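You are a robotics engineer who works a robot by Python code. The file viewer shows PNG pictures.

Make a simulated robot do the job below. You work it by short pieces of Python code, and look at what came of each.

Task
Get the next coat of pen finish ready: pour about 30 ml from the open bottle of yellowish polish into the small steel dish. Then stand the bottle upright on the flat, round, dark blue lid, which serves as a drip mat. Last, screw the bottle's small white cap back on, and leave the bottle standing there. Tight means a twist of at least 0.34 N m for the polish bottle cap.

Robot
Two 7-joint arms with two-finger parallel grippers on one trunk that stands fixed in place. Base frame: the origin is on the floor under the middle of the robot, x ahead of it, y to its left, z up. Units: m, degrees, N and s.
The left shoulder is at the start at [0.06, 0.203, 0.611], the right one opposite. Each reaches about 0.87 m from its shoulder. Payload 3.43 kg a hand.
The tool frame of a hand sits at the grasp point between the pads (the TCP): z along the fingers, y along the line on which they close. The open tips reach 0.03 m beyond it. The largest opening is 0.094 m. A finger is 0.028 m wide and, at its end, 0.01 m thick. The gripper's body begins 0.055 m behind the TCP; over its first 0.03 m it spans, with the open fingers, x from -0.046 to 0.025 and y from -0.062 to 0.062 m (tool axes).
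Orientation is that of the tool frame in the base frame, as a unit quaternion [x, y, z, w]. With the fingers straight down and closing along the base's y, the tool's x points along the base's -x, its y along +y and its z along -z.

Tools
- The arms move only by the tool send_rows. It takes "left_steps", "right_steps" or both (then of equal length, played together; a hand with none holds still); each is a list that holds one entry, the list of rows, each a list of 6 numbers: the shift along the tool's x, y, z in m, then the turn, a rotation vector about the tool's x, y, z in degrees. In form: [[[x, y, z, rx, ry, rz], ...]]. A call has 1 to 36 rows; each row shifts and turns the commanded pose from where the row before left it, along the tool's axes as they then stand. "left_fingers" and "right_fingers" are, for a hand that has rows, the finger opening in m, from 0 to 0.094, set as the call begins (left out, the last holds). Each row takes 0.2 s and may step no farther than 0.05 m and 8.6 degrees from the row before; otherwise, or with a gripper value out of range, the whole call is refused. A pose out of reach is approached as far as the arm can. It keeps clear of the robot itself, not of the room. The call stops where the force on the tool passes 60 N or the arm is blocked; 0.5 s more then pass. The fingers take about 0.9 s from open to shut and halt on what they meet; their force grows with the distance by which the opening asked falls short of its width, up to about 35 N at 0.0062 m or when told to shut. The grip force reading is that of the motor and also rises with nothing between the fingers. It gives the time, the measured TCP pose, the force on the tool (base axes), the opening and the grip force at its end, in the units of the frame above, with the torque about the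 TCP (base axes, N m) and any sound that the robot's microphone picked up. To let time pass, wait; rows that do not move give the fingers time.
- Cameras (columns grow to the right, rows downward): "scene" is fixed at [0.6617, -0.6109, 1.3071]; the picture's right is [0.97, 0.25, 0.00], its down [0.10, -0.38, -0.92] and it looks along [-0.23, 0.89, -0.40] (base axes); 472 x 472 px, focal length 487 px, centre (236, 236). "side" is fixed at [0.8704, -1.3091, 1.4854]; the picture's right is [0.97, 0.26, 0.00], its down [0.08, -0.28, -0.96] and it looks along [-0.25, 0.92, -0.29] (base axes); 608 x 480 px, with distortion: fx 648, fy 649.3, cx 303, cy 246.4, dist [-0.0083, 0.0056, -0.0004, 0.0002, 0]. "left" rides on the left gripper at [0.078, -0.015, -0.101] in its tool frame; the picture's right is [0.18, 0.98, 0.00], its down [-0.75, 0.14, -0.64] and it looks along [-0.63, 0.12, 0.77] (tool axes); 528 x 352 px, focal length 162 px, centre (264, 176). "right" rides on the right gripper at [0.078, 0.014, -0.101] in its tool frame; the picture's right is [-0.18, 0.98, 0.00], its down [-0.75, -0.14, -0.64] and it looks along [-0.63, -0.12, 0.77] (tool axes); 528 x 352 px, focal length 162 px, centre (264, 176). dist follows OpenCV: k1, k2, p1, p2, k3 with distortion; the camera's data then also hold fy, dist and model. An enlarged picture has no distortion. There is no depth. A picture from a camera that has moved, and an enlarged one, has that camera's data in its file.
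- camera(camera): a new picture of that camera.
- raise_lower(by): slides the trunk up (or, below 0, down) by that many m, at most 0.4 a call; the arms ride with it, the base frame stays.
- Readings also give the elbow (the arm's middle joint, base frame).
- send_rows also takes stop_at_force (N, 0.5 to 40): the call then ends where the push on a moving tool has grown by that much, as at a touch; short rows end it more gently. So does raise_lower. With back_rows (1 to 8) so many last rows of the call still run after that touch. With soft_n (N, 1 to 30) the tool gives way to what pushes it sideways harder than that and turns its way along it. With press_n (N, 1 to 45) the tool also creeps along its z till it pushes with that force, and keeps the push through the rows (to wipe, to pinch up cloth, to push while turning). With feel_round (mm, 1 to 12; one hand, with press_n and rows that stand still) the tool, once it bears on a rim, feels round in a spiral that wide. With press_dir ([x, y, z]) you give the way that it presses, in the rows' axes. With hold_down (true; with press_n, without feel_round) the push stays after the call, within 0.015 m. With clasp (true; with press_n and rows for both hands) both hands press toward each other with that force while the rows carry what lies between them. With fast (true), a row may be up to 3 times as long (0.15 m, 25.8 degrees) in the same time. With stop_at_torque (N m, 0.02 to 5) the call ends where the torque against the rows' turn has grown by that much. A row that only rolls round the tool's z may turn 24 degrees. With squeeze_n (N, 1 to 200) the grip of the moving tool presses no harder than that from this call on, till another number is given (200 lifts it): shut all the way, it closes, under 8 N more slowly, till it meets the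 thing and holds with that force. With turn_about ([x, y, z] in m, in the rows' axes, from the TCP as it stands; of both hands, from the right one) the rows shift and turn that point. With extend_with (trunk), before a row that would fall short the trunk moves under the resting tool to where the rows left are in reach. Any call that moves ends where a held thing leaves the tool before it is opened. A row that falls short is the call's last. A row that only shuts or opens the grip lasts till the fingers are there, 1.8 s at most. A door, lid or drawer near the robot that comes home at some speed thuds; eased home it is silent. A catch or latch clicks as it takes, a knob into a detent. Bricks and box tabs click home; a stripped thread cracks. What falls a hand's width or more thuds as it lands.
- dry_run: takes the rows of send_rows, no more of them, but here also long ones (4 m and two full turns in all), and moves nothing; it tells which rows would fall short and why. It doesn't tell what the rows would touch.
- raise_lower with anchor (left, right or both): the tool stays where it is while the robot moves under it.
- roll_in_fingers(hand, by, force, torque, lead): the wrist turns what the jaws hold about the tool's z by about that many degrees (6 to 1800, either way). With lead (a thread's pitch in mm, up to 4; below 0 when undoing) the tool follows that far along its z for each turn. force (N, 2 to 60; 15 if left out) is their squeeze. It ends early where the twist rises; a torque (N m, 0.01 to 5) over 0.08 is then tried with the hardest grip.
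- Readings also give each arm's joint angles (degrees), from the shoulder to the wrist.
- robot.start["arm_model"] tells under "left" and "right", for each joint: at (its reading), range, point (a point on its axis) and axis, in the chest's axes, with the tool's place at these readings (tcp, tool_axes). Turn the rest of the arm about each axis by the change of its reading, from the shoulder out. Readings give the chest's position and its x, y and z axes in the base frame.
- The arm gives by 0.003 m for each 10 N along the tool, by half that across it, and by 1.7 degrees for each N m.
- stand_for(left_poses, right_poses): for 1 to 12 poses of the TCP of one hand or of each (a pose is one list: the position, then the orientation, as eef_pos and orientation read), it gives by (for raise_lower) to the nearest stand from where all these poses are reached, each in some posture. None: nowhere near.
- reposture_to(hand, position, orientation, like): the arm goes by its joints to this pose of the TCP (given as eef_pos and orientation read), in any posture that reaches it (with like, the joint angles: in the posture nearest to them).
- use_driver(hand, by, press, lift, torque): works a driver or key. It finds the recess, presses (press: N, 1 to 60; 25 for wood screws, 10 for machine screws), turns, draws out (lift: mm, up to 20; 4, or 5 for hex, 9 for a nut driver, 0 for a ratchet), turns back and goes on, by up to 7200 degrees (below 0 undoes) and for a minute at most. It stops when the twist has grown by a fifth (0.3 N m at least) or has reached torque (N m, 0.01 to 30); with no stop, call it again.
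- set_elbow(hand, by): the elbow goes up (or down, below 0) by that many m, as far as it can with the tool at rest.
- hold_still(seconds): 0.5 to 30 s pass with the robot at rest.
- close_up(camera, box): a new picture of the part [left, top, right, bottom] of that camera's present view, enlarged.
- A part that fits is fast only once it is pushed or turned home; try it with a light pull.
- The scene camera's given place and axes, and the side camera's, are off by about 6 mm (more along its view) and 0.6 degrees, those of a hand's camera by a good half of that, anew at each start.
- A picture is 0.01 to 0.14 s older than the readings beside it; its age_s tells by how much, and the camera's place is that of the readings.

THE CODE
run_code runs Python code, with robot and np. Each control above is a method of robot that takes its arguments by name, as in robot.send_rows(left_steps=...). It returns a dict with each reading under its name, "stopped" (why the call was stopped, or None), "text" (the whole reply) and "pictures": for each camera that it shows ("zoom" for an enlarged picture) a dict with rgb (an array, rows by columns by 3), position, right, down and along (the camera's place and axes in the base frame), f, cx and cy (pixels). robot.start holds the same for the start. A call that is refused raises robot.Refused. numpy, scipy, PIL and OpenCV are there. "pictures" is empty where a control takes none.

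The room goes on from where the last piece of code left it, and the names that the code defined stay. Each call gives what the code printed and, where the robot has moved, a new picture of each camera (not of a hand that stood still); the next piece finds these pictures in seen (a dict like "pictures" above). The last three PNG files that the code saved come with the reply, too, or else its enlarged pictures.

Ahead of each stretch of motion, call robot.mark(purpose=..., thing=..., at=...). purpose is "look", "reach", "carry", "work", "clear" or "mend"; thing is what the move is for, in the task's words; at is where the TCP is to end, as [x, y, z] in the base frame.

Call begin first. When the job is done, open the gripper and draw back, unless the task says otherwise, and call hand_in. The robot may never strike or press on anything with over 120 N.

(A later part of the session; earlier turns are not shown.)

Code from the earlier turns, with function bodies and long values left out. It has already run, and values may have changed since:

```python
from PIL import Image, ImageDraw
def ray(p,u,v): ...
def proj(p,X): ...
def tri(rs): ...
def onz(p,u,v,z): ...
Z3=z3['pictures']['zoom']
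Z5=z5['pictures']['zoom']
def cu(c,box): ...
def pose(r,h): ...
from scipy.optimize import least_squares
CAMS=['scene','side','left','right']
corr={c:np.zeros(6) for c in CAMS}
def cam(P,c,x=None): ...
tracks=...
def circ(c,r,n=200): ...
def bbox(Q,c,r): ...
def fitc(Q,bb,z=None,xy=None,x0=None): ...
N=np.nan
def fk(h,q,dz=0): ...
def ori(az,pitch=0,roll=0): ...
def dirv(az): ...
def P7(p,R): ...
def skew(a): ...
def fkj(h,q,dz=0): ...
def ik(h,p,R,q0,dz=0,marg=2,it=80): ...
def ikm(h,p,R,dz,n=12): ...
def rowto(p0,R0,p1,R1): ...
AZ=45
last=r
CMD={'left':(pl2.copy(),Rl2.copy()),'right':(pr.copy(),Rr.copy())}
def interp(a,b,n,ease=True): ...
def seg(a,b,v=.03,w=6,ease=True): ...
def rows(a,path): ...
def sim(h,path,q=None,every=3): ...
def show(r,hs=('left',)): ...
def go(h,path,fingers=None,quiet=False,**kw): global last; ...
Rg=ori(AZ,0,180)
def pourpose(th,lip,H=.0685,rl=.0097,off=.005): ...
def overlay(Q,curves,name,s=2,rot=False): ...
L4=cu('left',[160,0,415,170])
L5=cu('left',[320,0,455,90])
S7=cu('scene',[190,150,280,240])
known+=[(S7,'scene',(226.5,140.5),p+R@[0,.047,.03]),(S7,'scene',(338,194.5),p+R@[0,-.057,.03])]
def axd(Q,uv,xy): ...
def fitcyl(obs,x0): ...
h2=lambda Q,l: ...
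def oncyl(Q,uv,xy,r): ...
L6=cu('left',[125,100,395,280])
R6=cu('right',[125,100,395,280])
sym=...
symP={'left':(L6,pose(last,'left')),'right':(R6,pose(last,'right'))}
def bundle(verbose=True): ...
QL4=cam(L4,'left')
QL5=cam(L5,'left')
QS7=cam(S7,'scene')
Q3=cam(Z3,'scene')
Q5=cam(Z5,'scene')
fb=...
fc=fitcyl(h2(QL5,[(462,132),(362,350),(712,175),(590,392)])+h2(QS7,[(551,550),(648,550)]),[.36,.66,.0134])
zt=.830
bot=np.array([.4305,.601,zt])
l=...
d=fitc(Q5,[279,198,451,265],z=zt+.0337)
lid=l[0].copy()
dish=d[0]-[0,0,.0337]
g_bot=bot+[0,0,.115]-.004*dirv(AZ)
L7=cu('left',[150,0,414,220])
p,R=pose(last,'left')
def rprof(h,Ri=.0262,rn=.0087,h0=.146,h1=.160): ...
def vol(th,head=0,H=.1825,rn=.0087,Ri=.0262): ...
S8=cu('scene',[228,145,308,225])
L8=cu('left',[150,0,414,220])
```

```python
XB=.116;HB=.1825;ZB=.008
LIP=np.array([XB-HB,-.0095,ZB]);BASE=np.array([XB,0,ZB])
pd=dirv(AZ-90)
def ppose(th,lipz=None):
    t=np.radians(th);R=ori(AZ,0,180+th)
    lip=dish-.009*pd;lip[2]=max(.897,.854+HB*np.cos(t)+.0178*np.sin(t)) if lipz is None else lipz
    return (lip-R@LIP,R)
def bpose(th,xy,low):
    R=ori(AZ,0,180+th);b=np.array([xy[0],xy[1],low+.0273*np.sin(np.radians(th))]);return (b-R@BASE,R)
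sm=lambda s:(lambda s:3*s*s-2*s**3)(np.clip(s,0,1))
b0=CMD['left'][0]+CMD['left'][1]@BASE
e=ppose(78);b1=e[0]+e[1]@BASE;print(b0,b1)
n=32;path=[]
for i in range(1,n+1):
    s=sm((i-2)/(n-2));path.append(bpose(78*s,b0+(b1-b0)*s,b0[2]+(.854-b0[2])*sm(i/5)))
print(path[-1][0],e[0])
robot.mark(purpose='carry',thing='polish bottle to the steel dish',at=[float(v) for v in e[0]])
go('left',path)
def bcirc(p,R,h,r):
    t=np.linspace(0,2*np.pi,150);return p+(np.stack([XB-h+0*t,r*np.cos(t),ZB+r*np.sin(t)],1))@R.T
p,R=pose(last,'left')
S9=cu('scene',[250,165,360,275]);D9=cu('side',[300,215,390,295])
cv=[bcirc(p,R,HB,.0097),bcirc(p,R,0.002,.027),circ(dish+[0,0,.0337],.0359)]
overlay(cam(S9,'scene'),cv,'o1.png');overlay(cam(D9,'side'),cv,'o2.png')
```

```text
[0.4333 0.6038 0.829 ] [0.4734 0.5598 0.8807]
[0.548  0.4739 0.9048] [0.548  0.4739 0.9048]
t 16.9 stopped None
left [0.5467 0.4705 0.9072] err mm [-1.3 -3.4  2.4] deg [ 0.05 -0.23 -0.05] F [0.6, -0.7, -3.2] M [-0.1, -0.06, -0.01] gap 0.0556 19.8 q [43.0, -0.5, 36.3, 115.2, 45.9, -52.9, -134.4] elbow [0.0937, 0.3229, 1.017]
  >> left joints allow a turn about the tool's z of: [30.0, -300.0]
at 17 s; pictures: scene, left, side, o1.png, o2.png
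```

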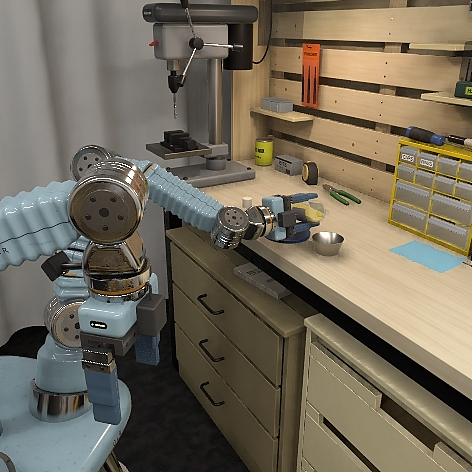

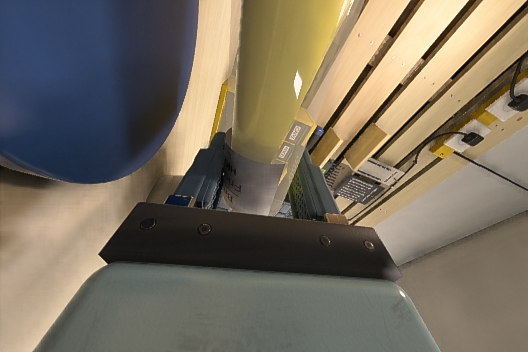

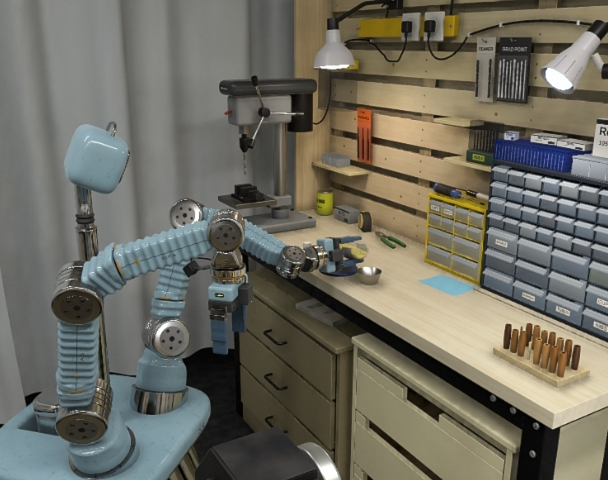

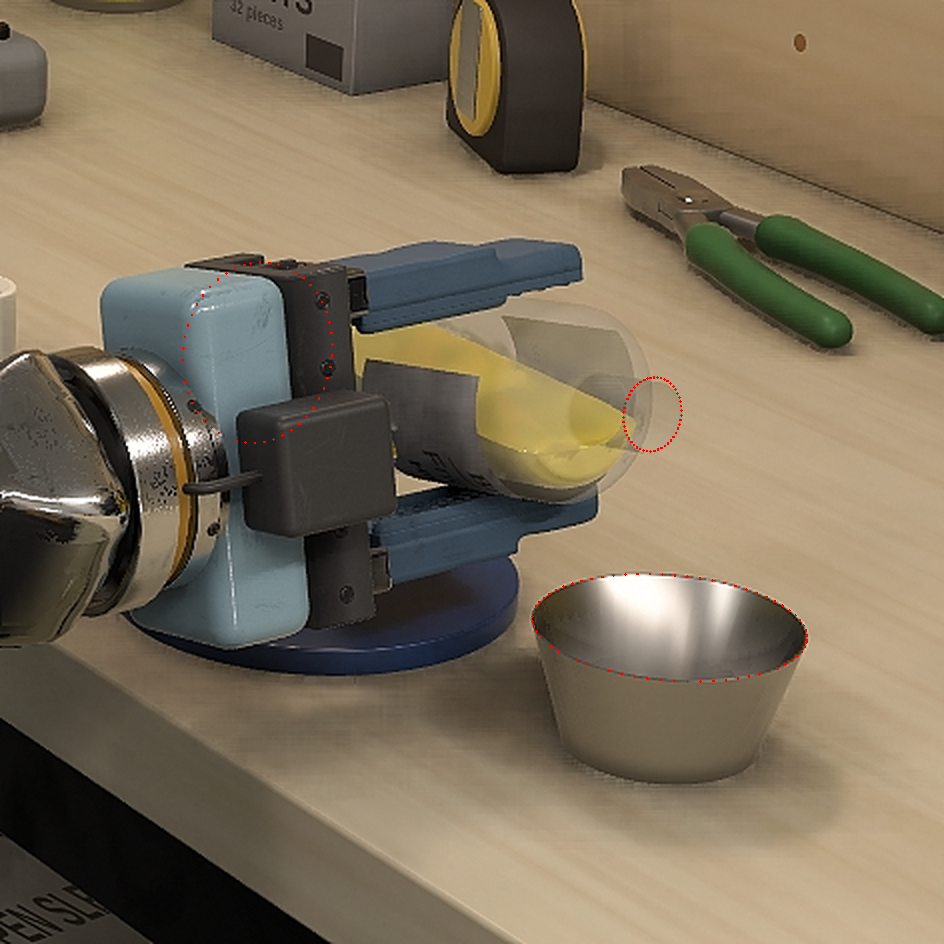

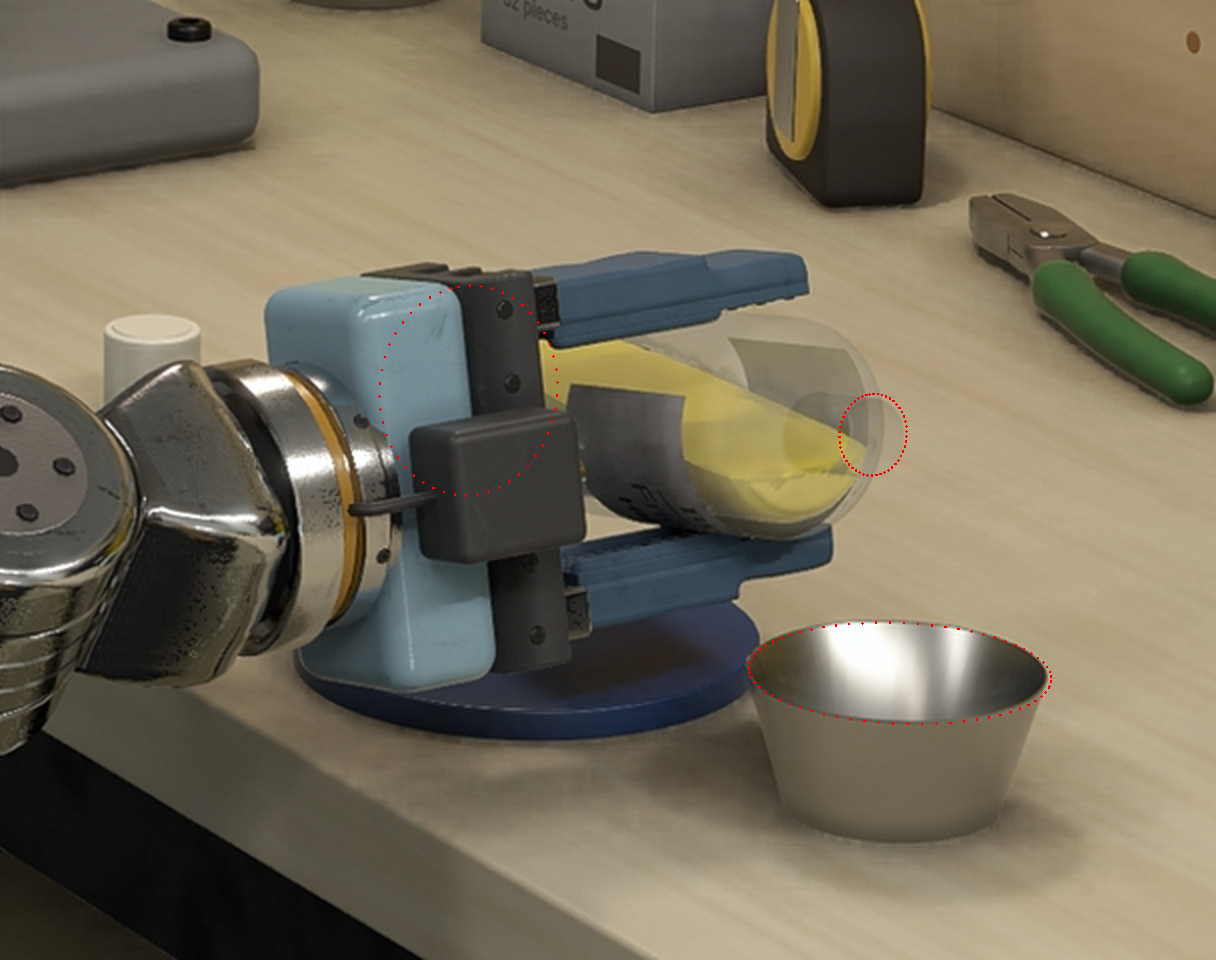

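```python
L9=cu('left',[0,0,300,200]);overlay(cam(L9,'left'),[circ(lid,.0589,600),circ(lid-[0,0,.008],.0589,600)],'o1.png')
def dlevel(V,r0=.0255,r1=.0353,z0=.001,z1=.0337):
    h=np.linspace(0,z1-z0,500);r=r0+(r1-r0)*h/(z1-z0);v=np.pi*h/3*(r0*r0+r0*r+r*r)*1e6
    return np.interp(V,v,h)+z0,np.interp(V,v,r)
DBOX=[288,188,367,267]
def dishpic(name=None,s=4):
    Q=cam(cu('scene',DBOX),'scene')
    if name:
        im=Image.fromarray(Q['rgb'].astype(np.uint8)).resize((472*s,472*s),Image.LANCZOS);d=ImageDraw.Draw(im)
        for V,col in((20,(0,0,255)),(30,(255,0,0)),(40,(0,160,0))):
            h,r=dlevel(V);t=np.radians(np.arange(40,150,10));uv=proj(Q,dish+np.stack([r*np.cos(t),r*np.sin(t),h+0*t],1))*s
            for u,v in uv:d.ellipse([u-1.5,v-1.5,u+1.5,v+1.5],fill=col)
        im.crop((100*s,90*s,360*s,420*s)).save(name)
    return Q
D0=dishpic('o2.png')
for V in (5,10,15,20,25,30,35,40):
    h,r=dlevel(V);print(V,round(h,4),bbox(D0,dish+[0,0,h],r))
print(bbox(D0,dish+[0,0,.0337],.0359))
```

```text
5 0.0034 [163.8417 342.7939 301.924  400.015 ]
10 0.0056 [162.4732 336.8547 304.2369 395.3656]
15 0.0078 [161.1684 331.1976 306.4428 390.9272]
20 0.0098 [159.9204 325.7912 308.5537 386.6764]
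25 0.0118 [158.7231 320.6091 310.5793 382.5936]
30 0.0137 [157.5716 315.6294 312.5281 378.6626]
35 0.0155 [156.4617 310.8332 314.4072 374.8693]
40 0.0173 [155.3897 306.2043 316.2226 371.2016]
[143.7133 262.2019 334.9583 337.1453]
at 17 s; pictures: o1.png, o2.png
```

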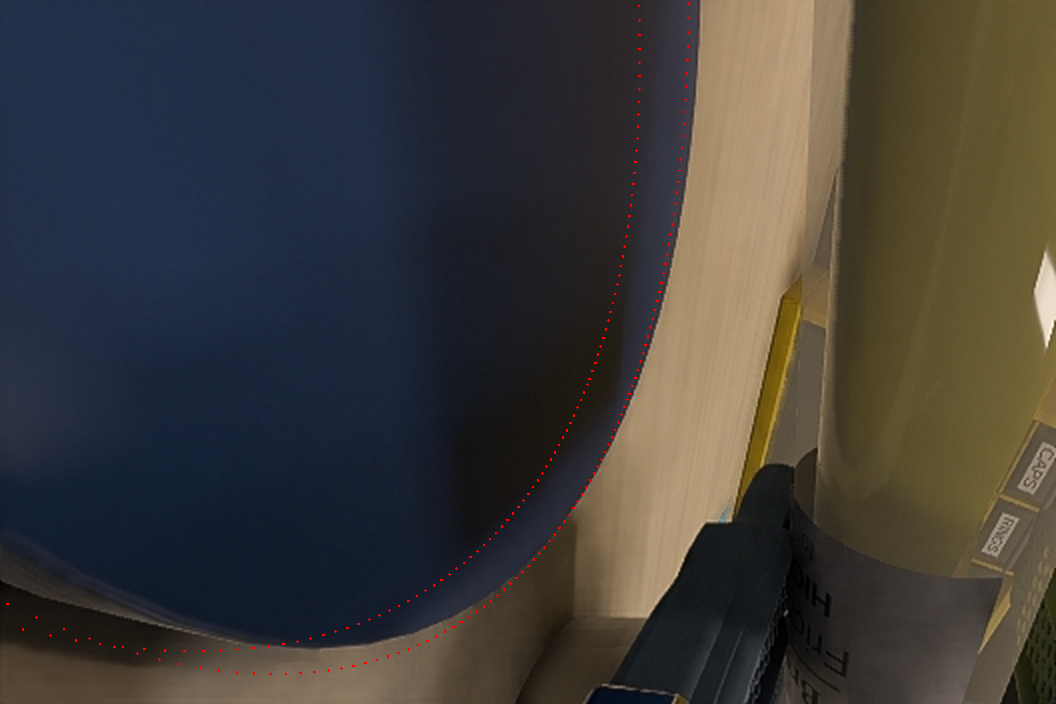

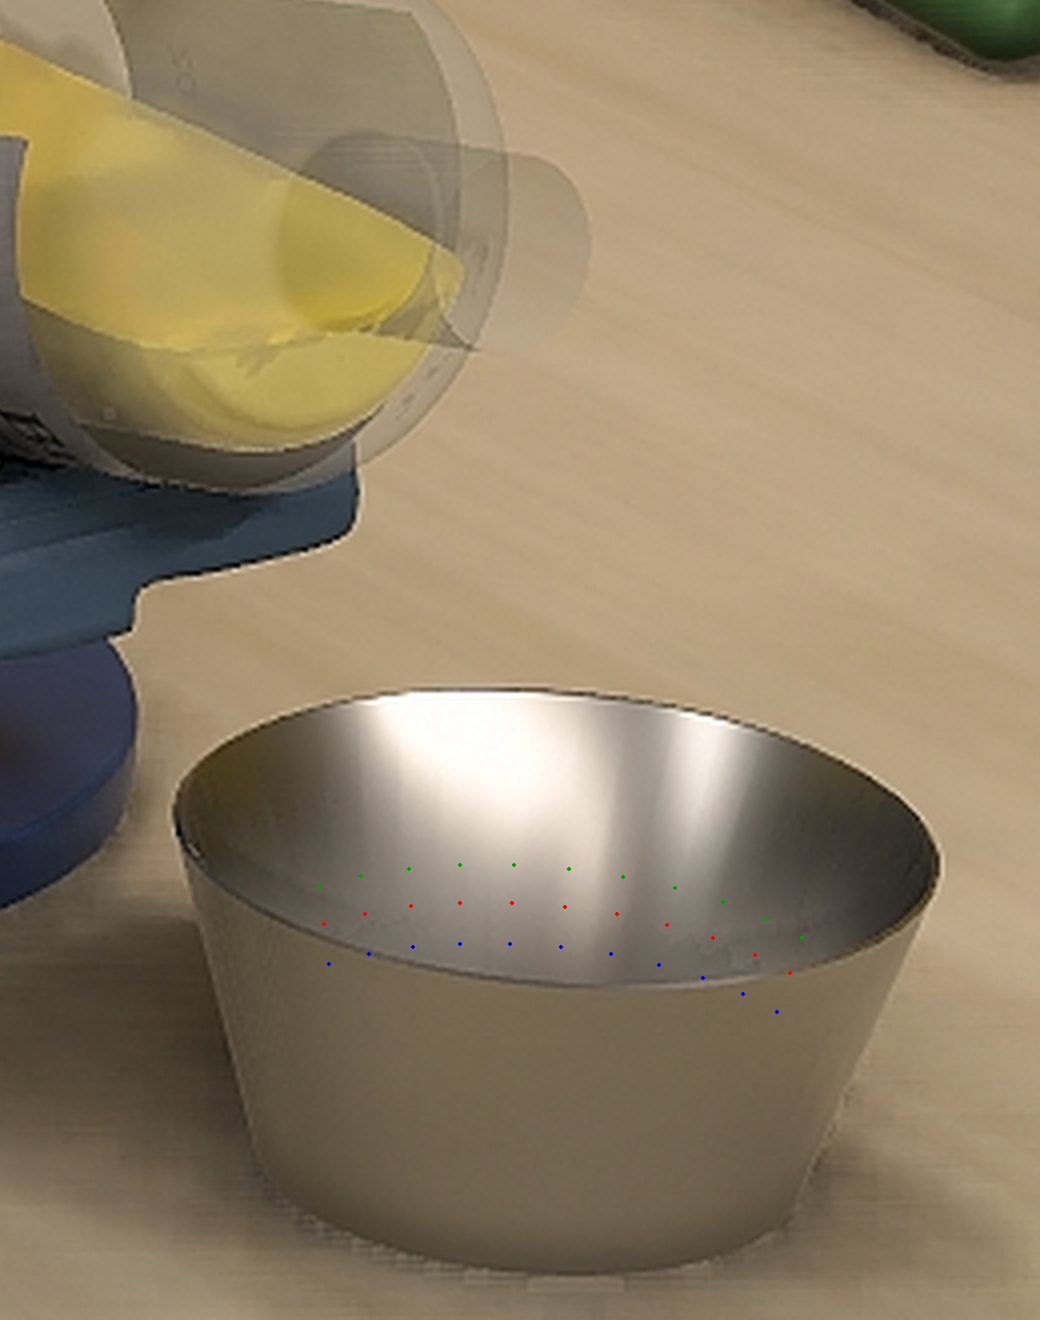

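```python
robot.mark(purpose='work',thing='pour polish into the steel dish',at=[float(v) for v in ppose(84)[0]])
TH=82.5
go('left',[ppose(t) for t in np.linspace(78,TH,9)[1:]])
D1=dishpic('o1.png')
```

```text
t 19.3 stopped None
left [0.5483 0.4717 0.8992] err mm [ 0.4 -2.3  1.5] deg [ 0.17 -0.12 -0.16] F [0.0, -1.0, -1.9] M [-0.1, -0.04, -0.01] gap 0.0556 20.0 q [42.8, 0.1, 36.0, 115.9, 44.9, -53.8, -138.1] elbow [0.0997, 0.3243, 1.0147]
  >> left joints allow a turn about the tool's z of: [30.0, -310.0]
at 20 s; pictures: scene, left, side, o1.png
```

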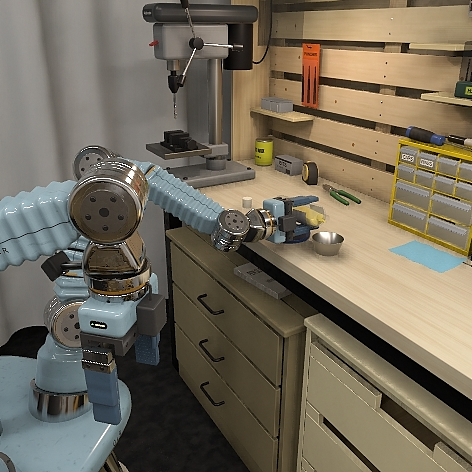

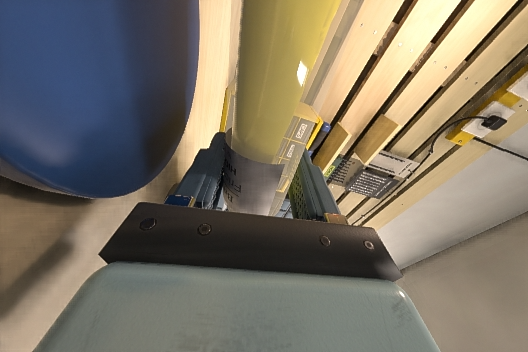

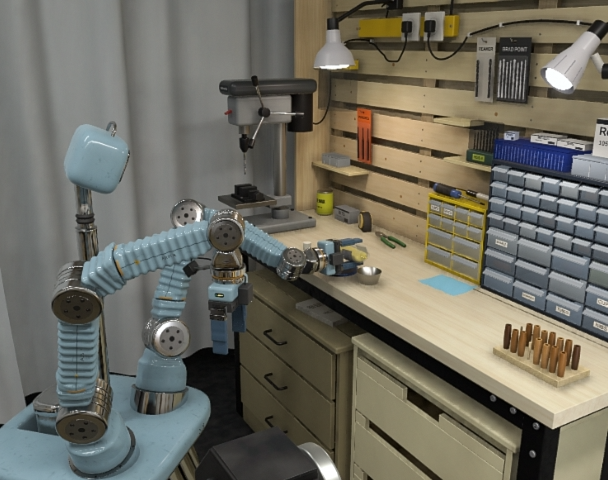

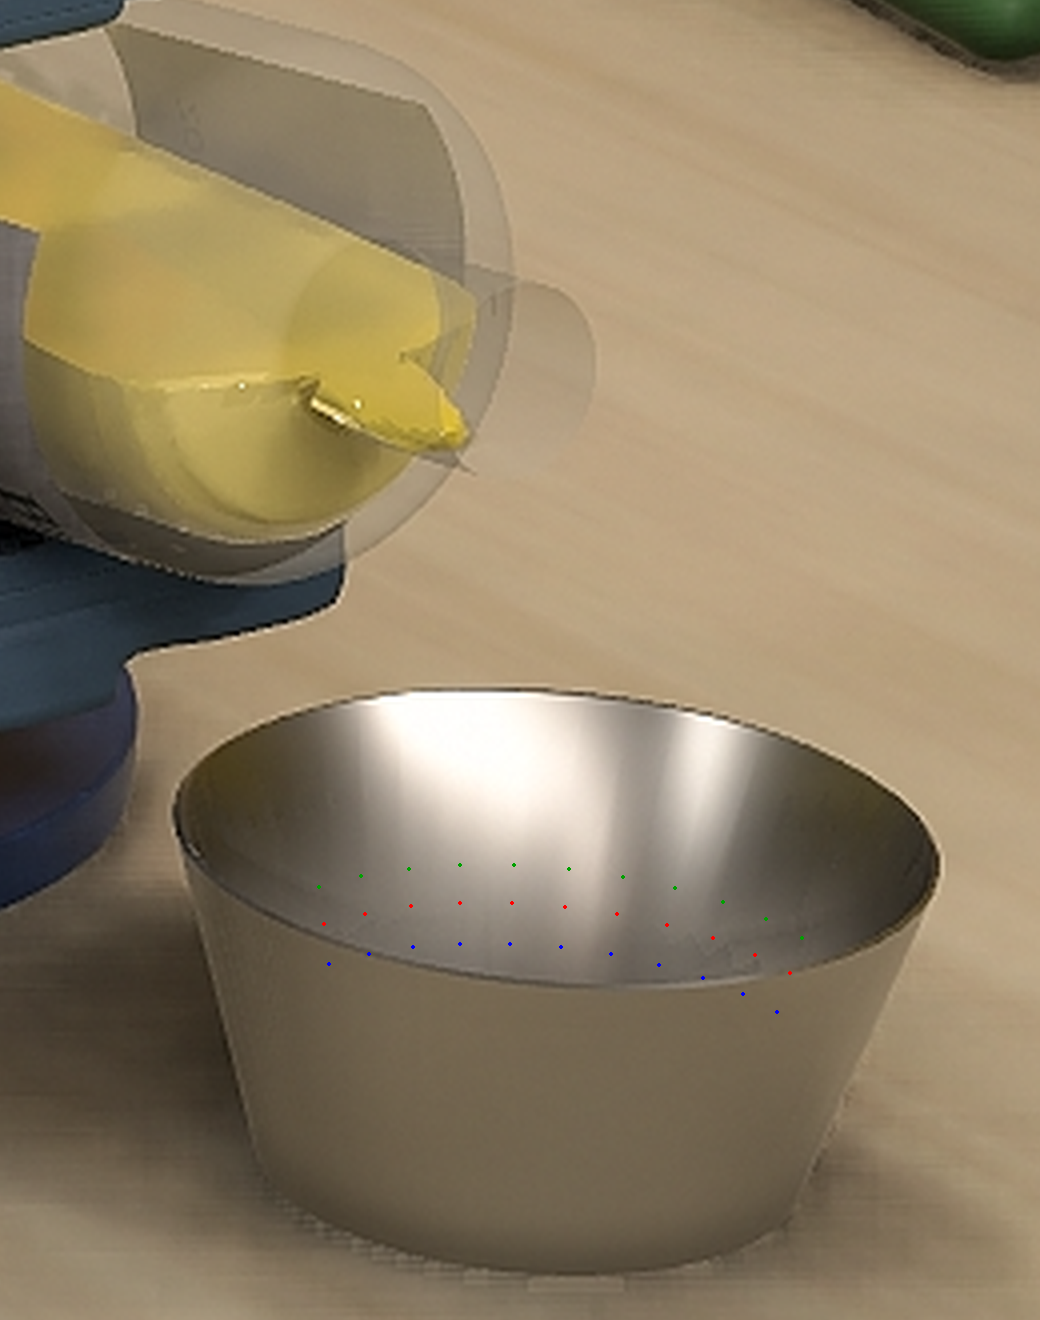

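```python
def tilt(t1,n=4):
    global TH
    go('left',[ppose(t) for t in np.linspace(TH,t1,n+1)[1:]]);TH=t1
tilt(84.5)
D2=dishpic('o1.png')
r=robot.hold_still(seconds=1.5);print(r['time_s'])
D3=dishpic('o2.png')
```

```text
t 21.4 stopped None
left [0.5472 0.473  0.9017] err mm [-0.7 -1.   1.6] deg [ 0.02  0.05 -0.14] F [-0.2, 0.1, -3.0] M [-0.08, -0.07, -0.02] gap 0.0556 19.6 q [42.7, -0.3, 35.8, 115.5, 45.5, -53.1, -140.5] elbow [0.0933, 0.3239, 1.0151]
  >> left joints allow a turn about the tool's z of: [30.0, -310.0]
23.8
at 24 s; pictures: scene, side, o1.png, o2.png
```

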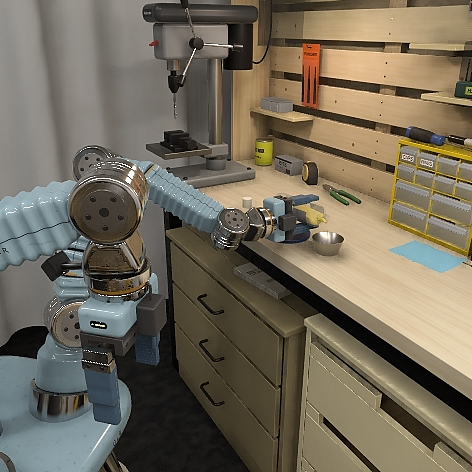

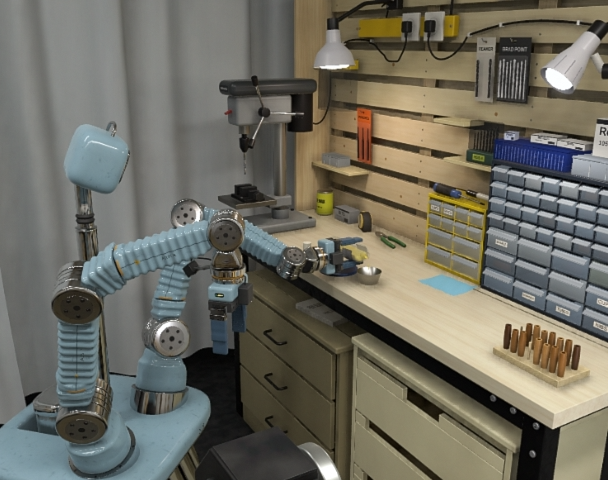

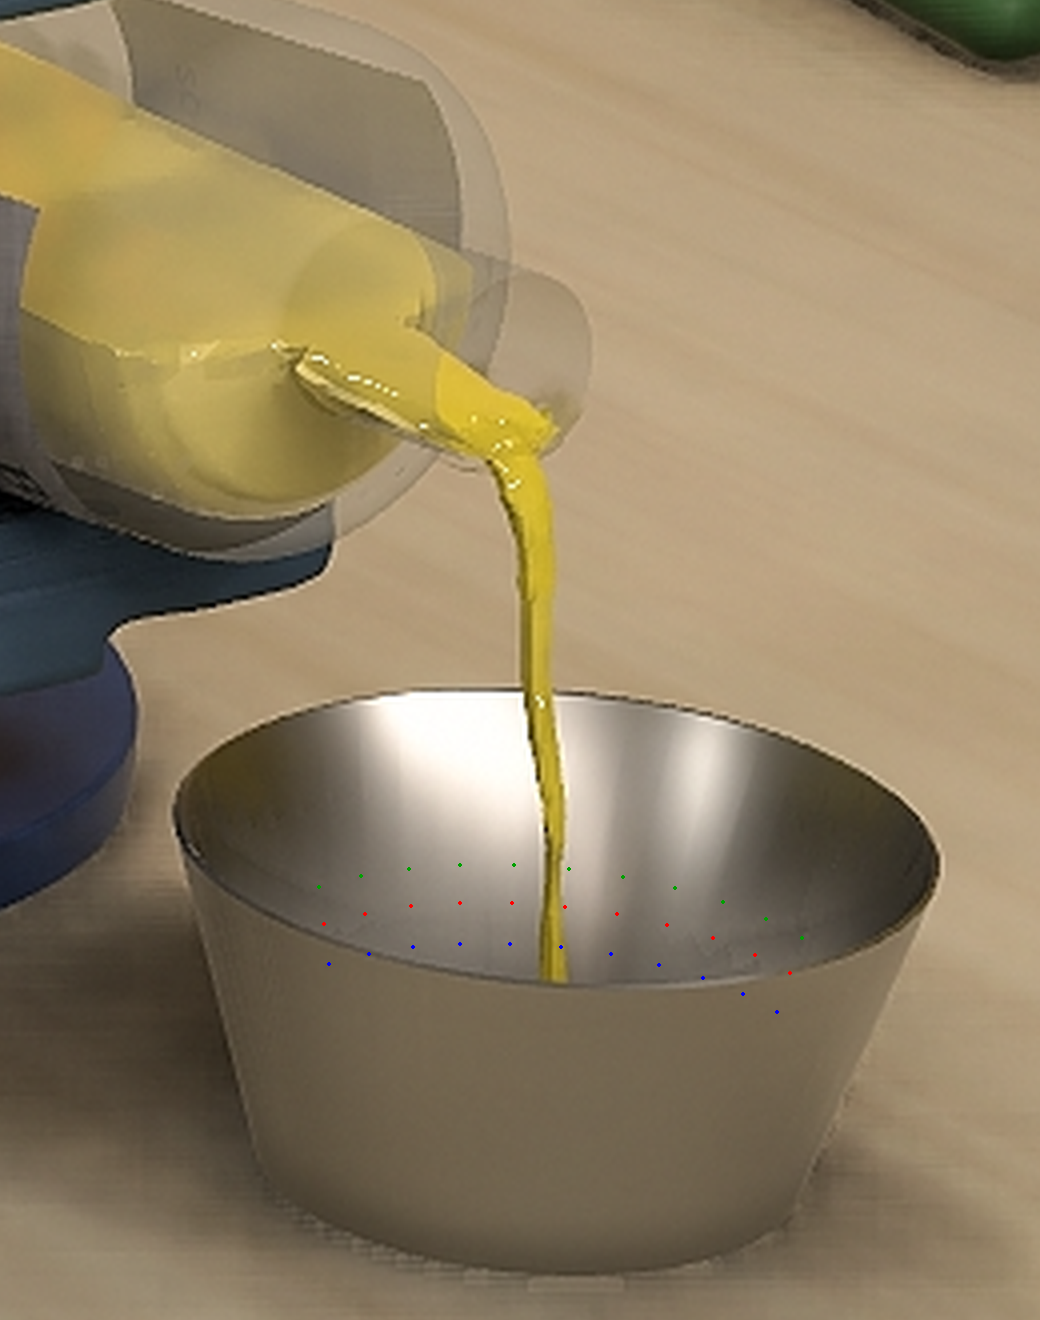

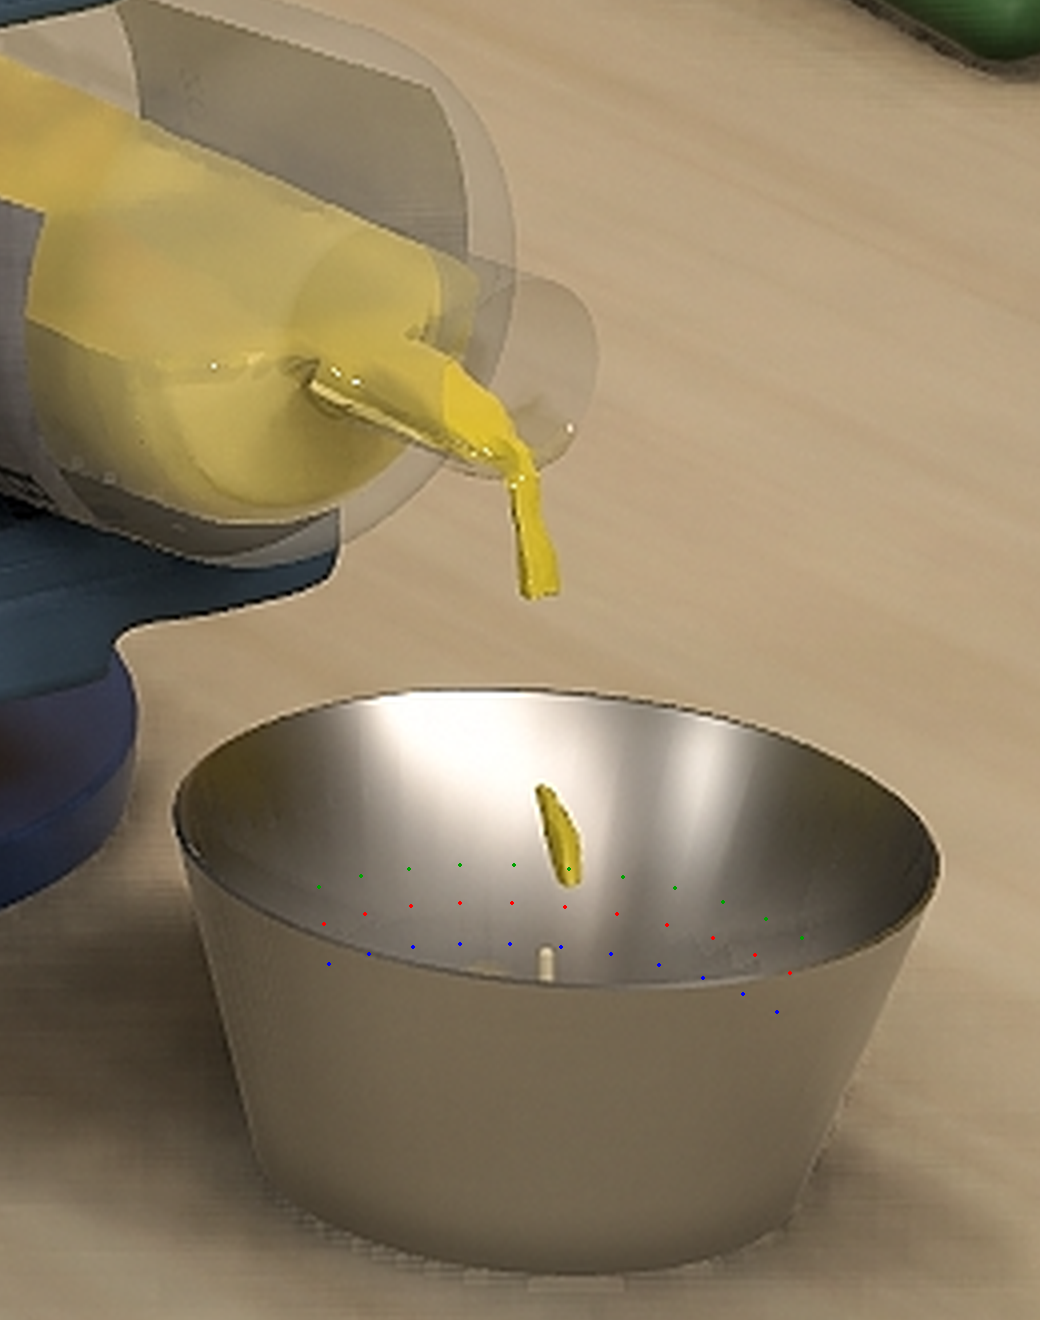

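```python
r=robot.hold_still(seconds=0.5);print(r['time_s'])
D4=dishpic('o1.png')
```

```text
27.9
at 28 s; pictures: scene, side, o1.png
```

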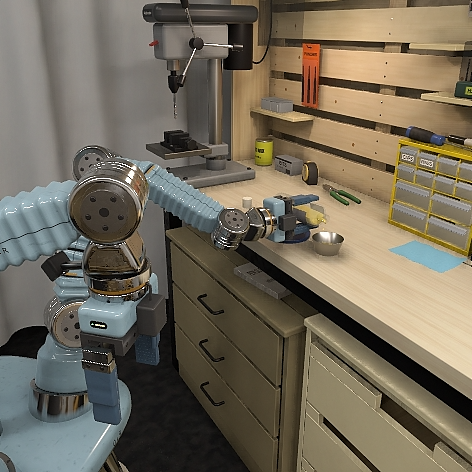

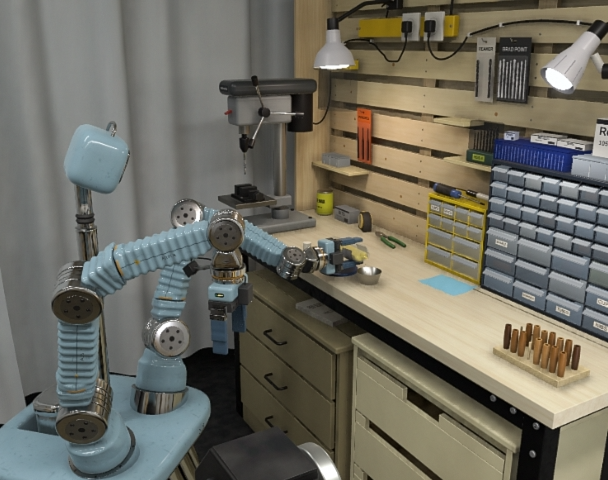

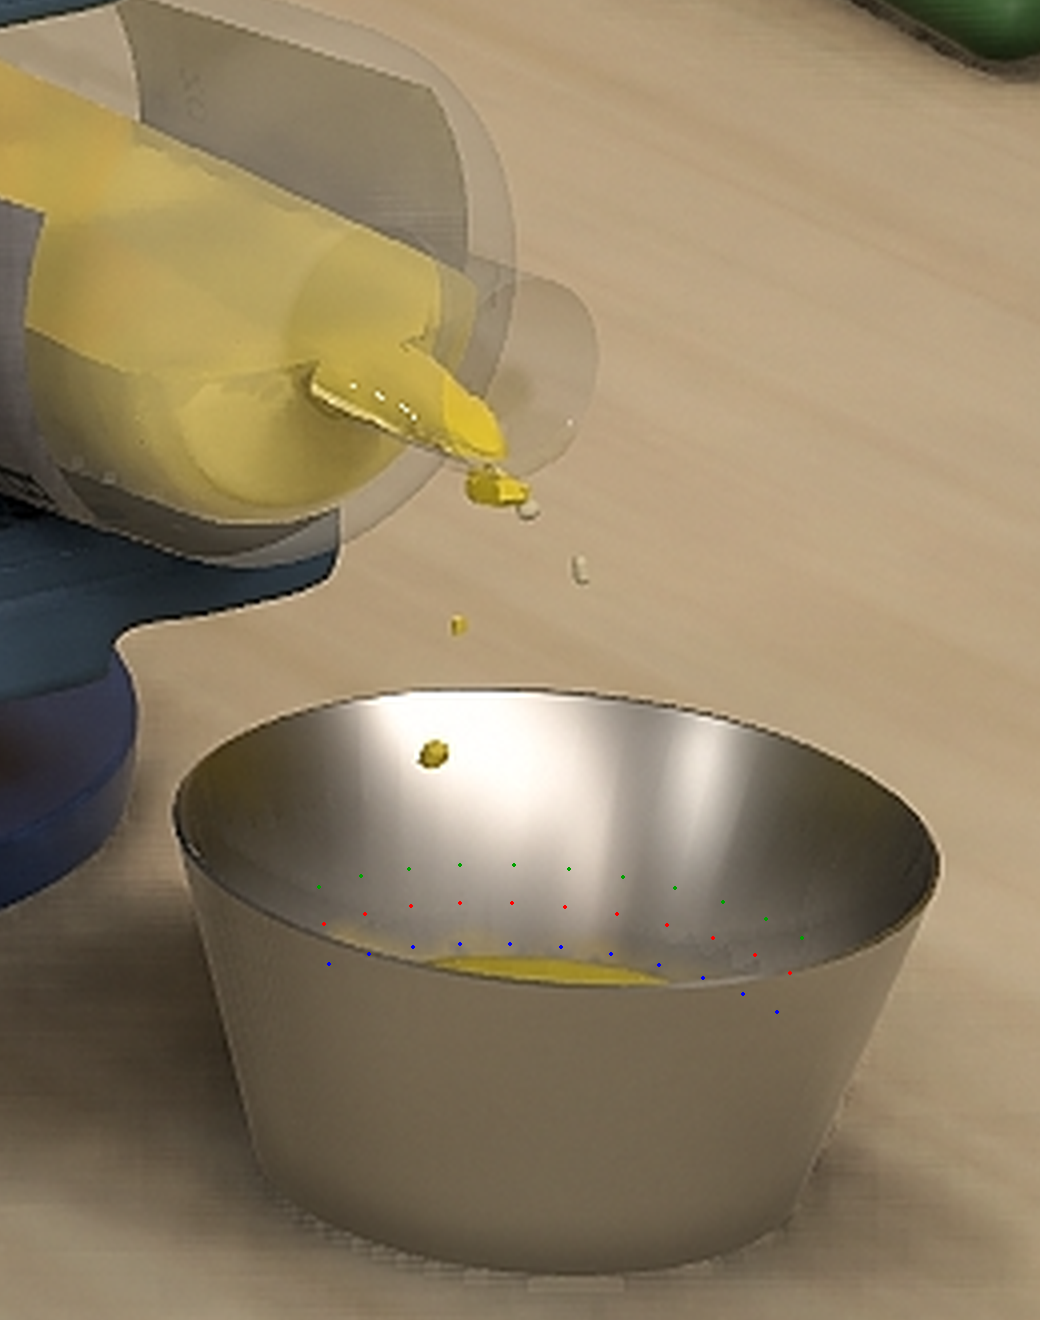

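```python
Vs=np.arange(5,60,1.)
def dvol(Q):
    im=Q['rgb'].astype(float);y=(im[...,0]+im[...,1])/2-im[...,2];out=[]
    for u in (212,216,220,224,228,250,254):
        col=y[295:338,u-1:u+2].mean(1);k=np.where(col>55)[0]
        if len(k)==0: continue
        j=k[-1]
        while j>0 and col[j-1]>55:j-=1
        v=295+j+.5-(col[j]-55)/(col[j]-col[j-1]+1e-9)
        vv=[]
        for V in Vs:
            h,r=dlevel(V);t=np.radians(np.linspace(170,10,60));uv=proj(Q,dish+np.stack([r*np.cos(t),r*np.sin(t),h+0*t],1));vv.append(np.interp(u+.5,uv[:,0],uv[:,1]))
        out.append(np.interp(-v,-np.array(vv),Vs))
    return np.round(out,1)
print('D4',dvol(D4))
D5=dishpic('o1.png');print('D5',dvol(D5))
tilt(85.15,2)
r=robot.hold_still(seconds=1.5);print(r['time_s'])
D6=dishpic('o2.png');print('D6',dvol(D6))
```

```text
D4 [17.  17.1 17.4 17.3 17.  17.4 17.5]
D5 [20.7 20.5 20.2 19.9 19.8 18.2 18.4]
t 32.7 stopped None
left [0.5486 0.47   0.9027] err mm [ 0.6 -3.9  1.9] deg [-0.04 -0.31 -0.21] F [-1.0, 0.6, -1.4] M [-0.07, -0.05, 0.01] gap 0.0554 20.2 q [42.6, -0.2, 35.9, 115.6, 45.4, -53.4, -140.8] elbow [0.0956, 0.3216, 1.0151]
  >> left joints allow a turn about the tool's z of: [30.0, -310.0]
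34.4
D6 [22.5 22.4 22.2 21.6 21.8 21.4 21.2]
at 35 s; pictures: scene, side, o1.png, o2.png
```

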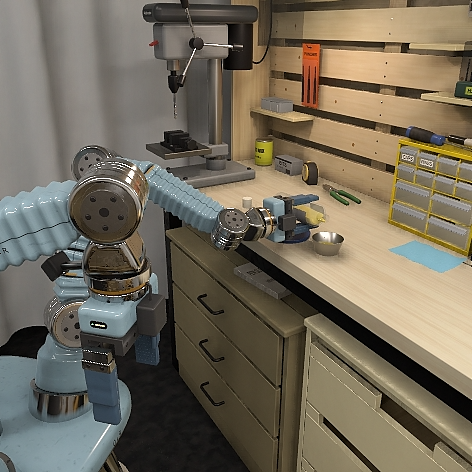

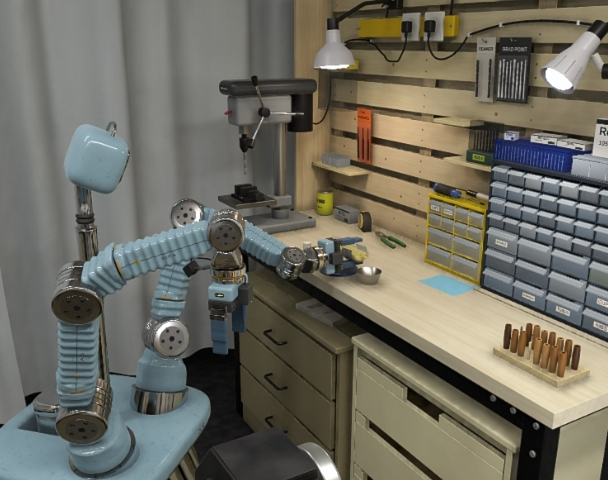

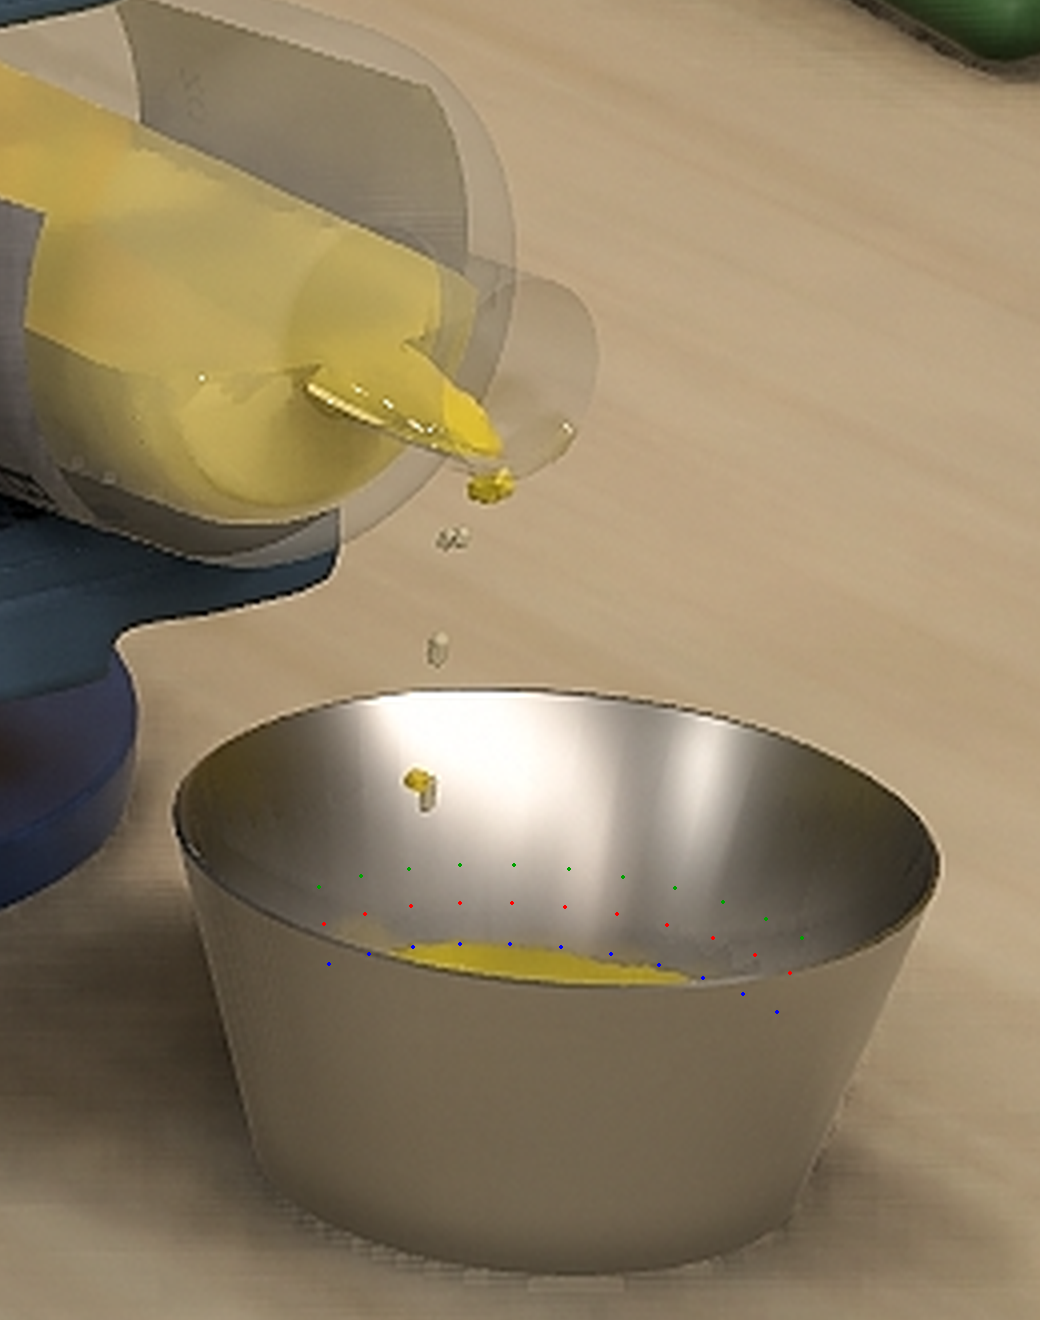

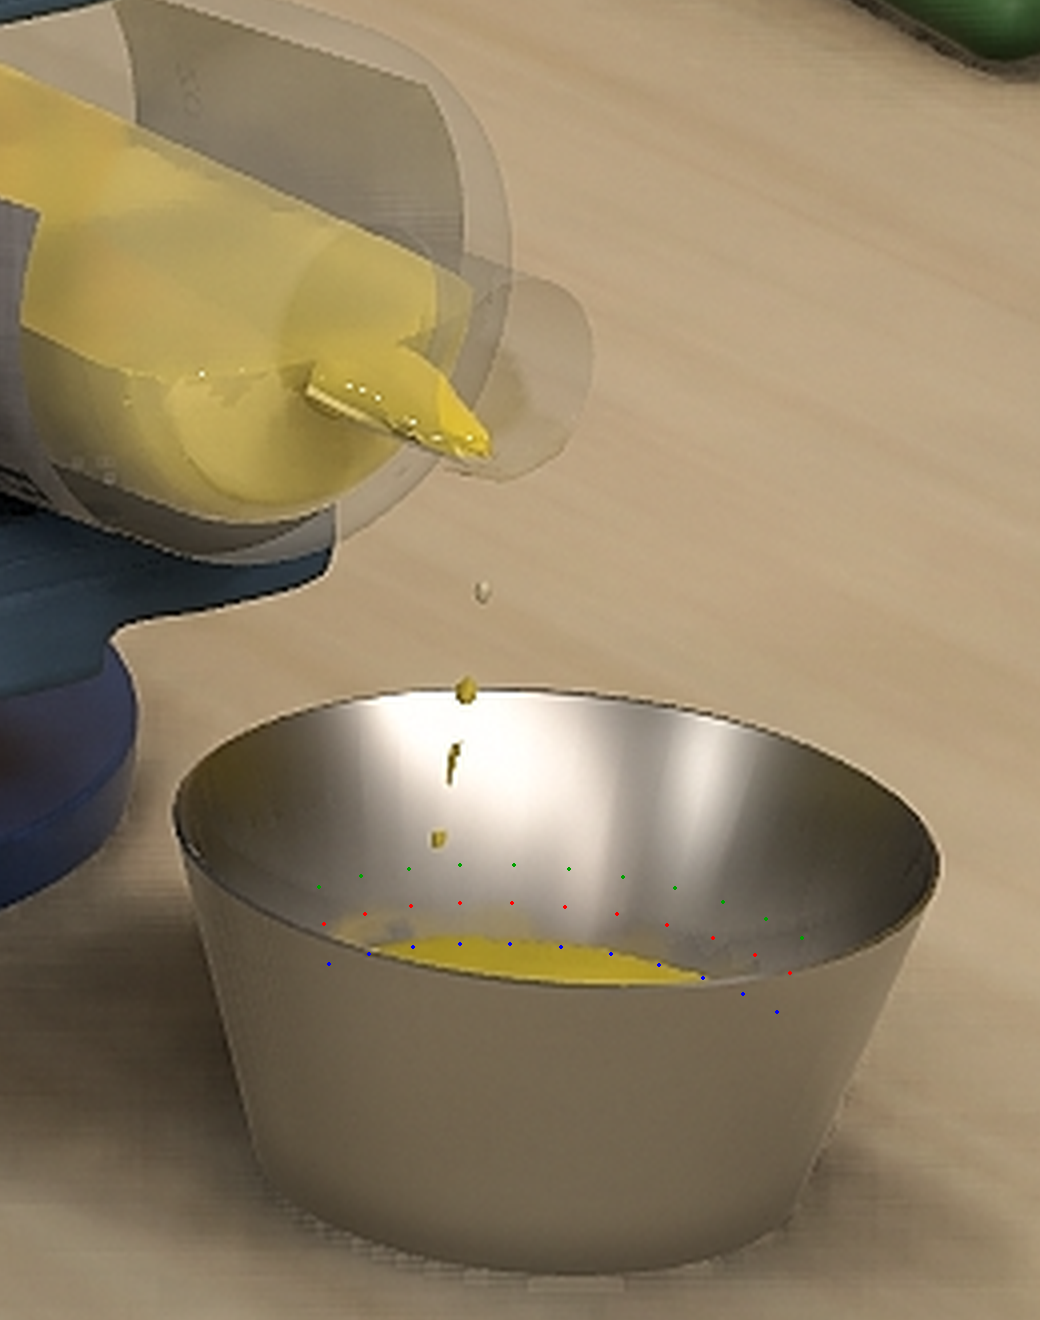

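```python
def ppose(th,lipz=None):
    t=np.radians(th);R=ori(AZ,0,180+th)
    lip=dish-.006*pd;lip[2]=max(.897,.854+HB*np.cos(t)+.0178*np.sin(t)) if lipz is None else lipz
    return (lip-R@LIP,R)
v=np.median(dvol(dishpic()));print(v)
if v<27: tilt(85.85,2)
for i in range(16):
    Q=dishpic();vs=dvol(Q);v=np.median(vs);print(vs)
    if v>=28.8:break
    robot.hold_still(seconds=.5)
if v>=28.8:
    tilt(77,3)
D7=dishpic('o1.png');print('D7',dvol(D7))
```

```text
23.4
t 38.9 stopped None
left [0.5512 0.4696 0.9035] err mm [ 1.1 -2.2  1.8] deg [-0.2   0.02  0.07] F [0.6, 0.0, -1.6] M [-0.09, -0.06, -0.01] gap 0.0554 19.7 q [42.3, 0.2, 36.1, 115.0, 46.2, -53.6, -142.6] elbow [0.0963, 0.3239, 1.0158]
  >> left joints allow a turn about the tool's z of: [30.0, -310.0]
[23.3 23.7 23.9 23.9 23.8 24.  24. ]
[27.  27.  27.  27.3 27.7 27.4 26.9]
[28.5 28.6 28.7 28.8 29.3 29.2 29.2]
t 42.3 stopped None
left [0.5497 0.4684 0.909 ] err mm [-0.5 -3.3  2.3] deg [-0.08 -0.06 -0.1 ] F [-0.4, 0.5, -2.0] M [-0.07, -0.06, 0.02] gap 0.0554 19.8 q [42.0, -0.2, 36.2, 114.5, 47.0, -53.2, -134.8] elbow [0.0963, 0.3209, 1.0165]
  >> left joints allow a turn about the tool's z of: [30.0, -300.0]
D7 [29.8 30.  30.  29.9 30.  30.3 30.6]
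at 43 s; pictures: scene, left, side, o1.png
```

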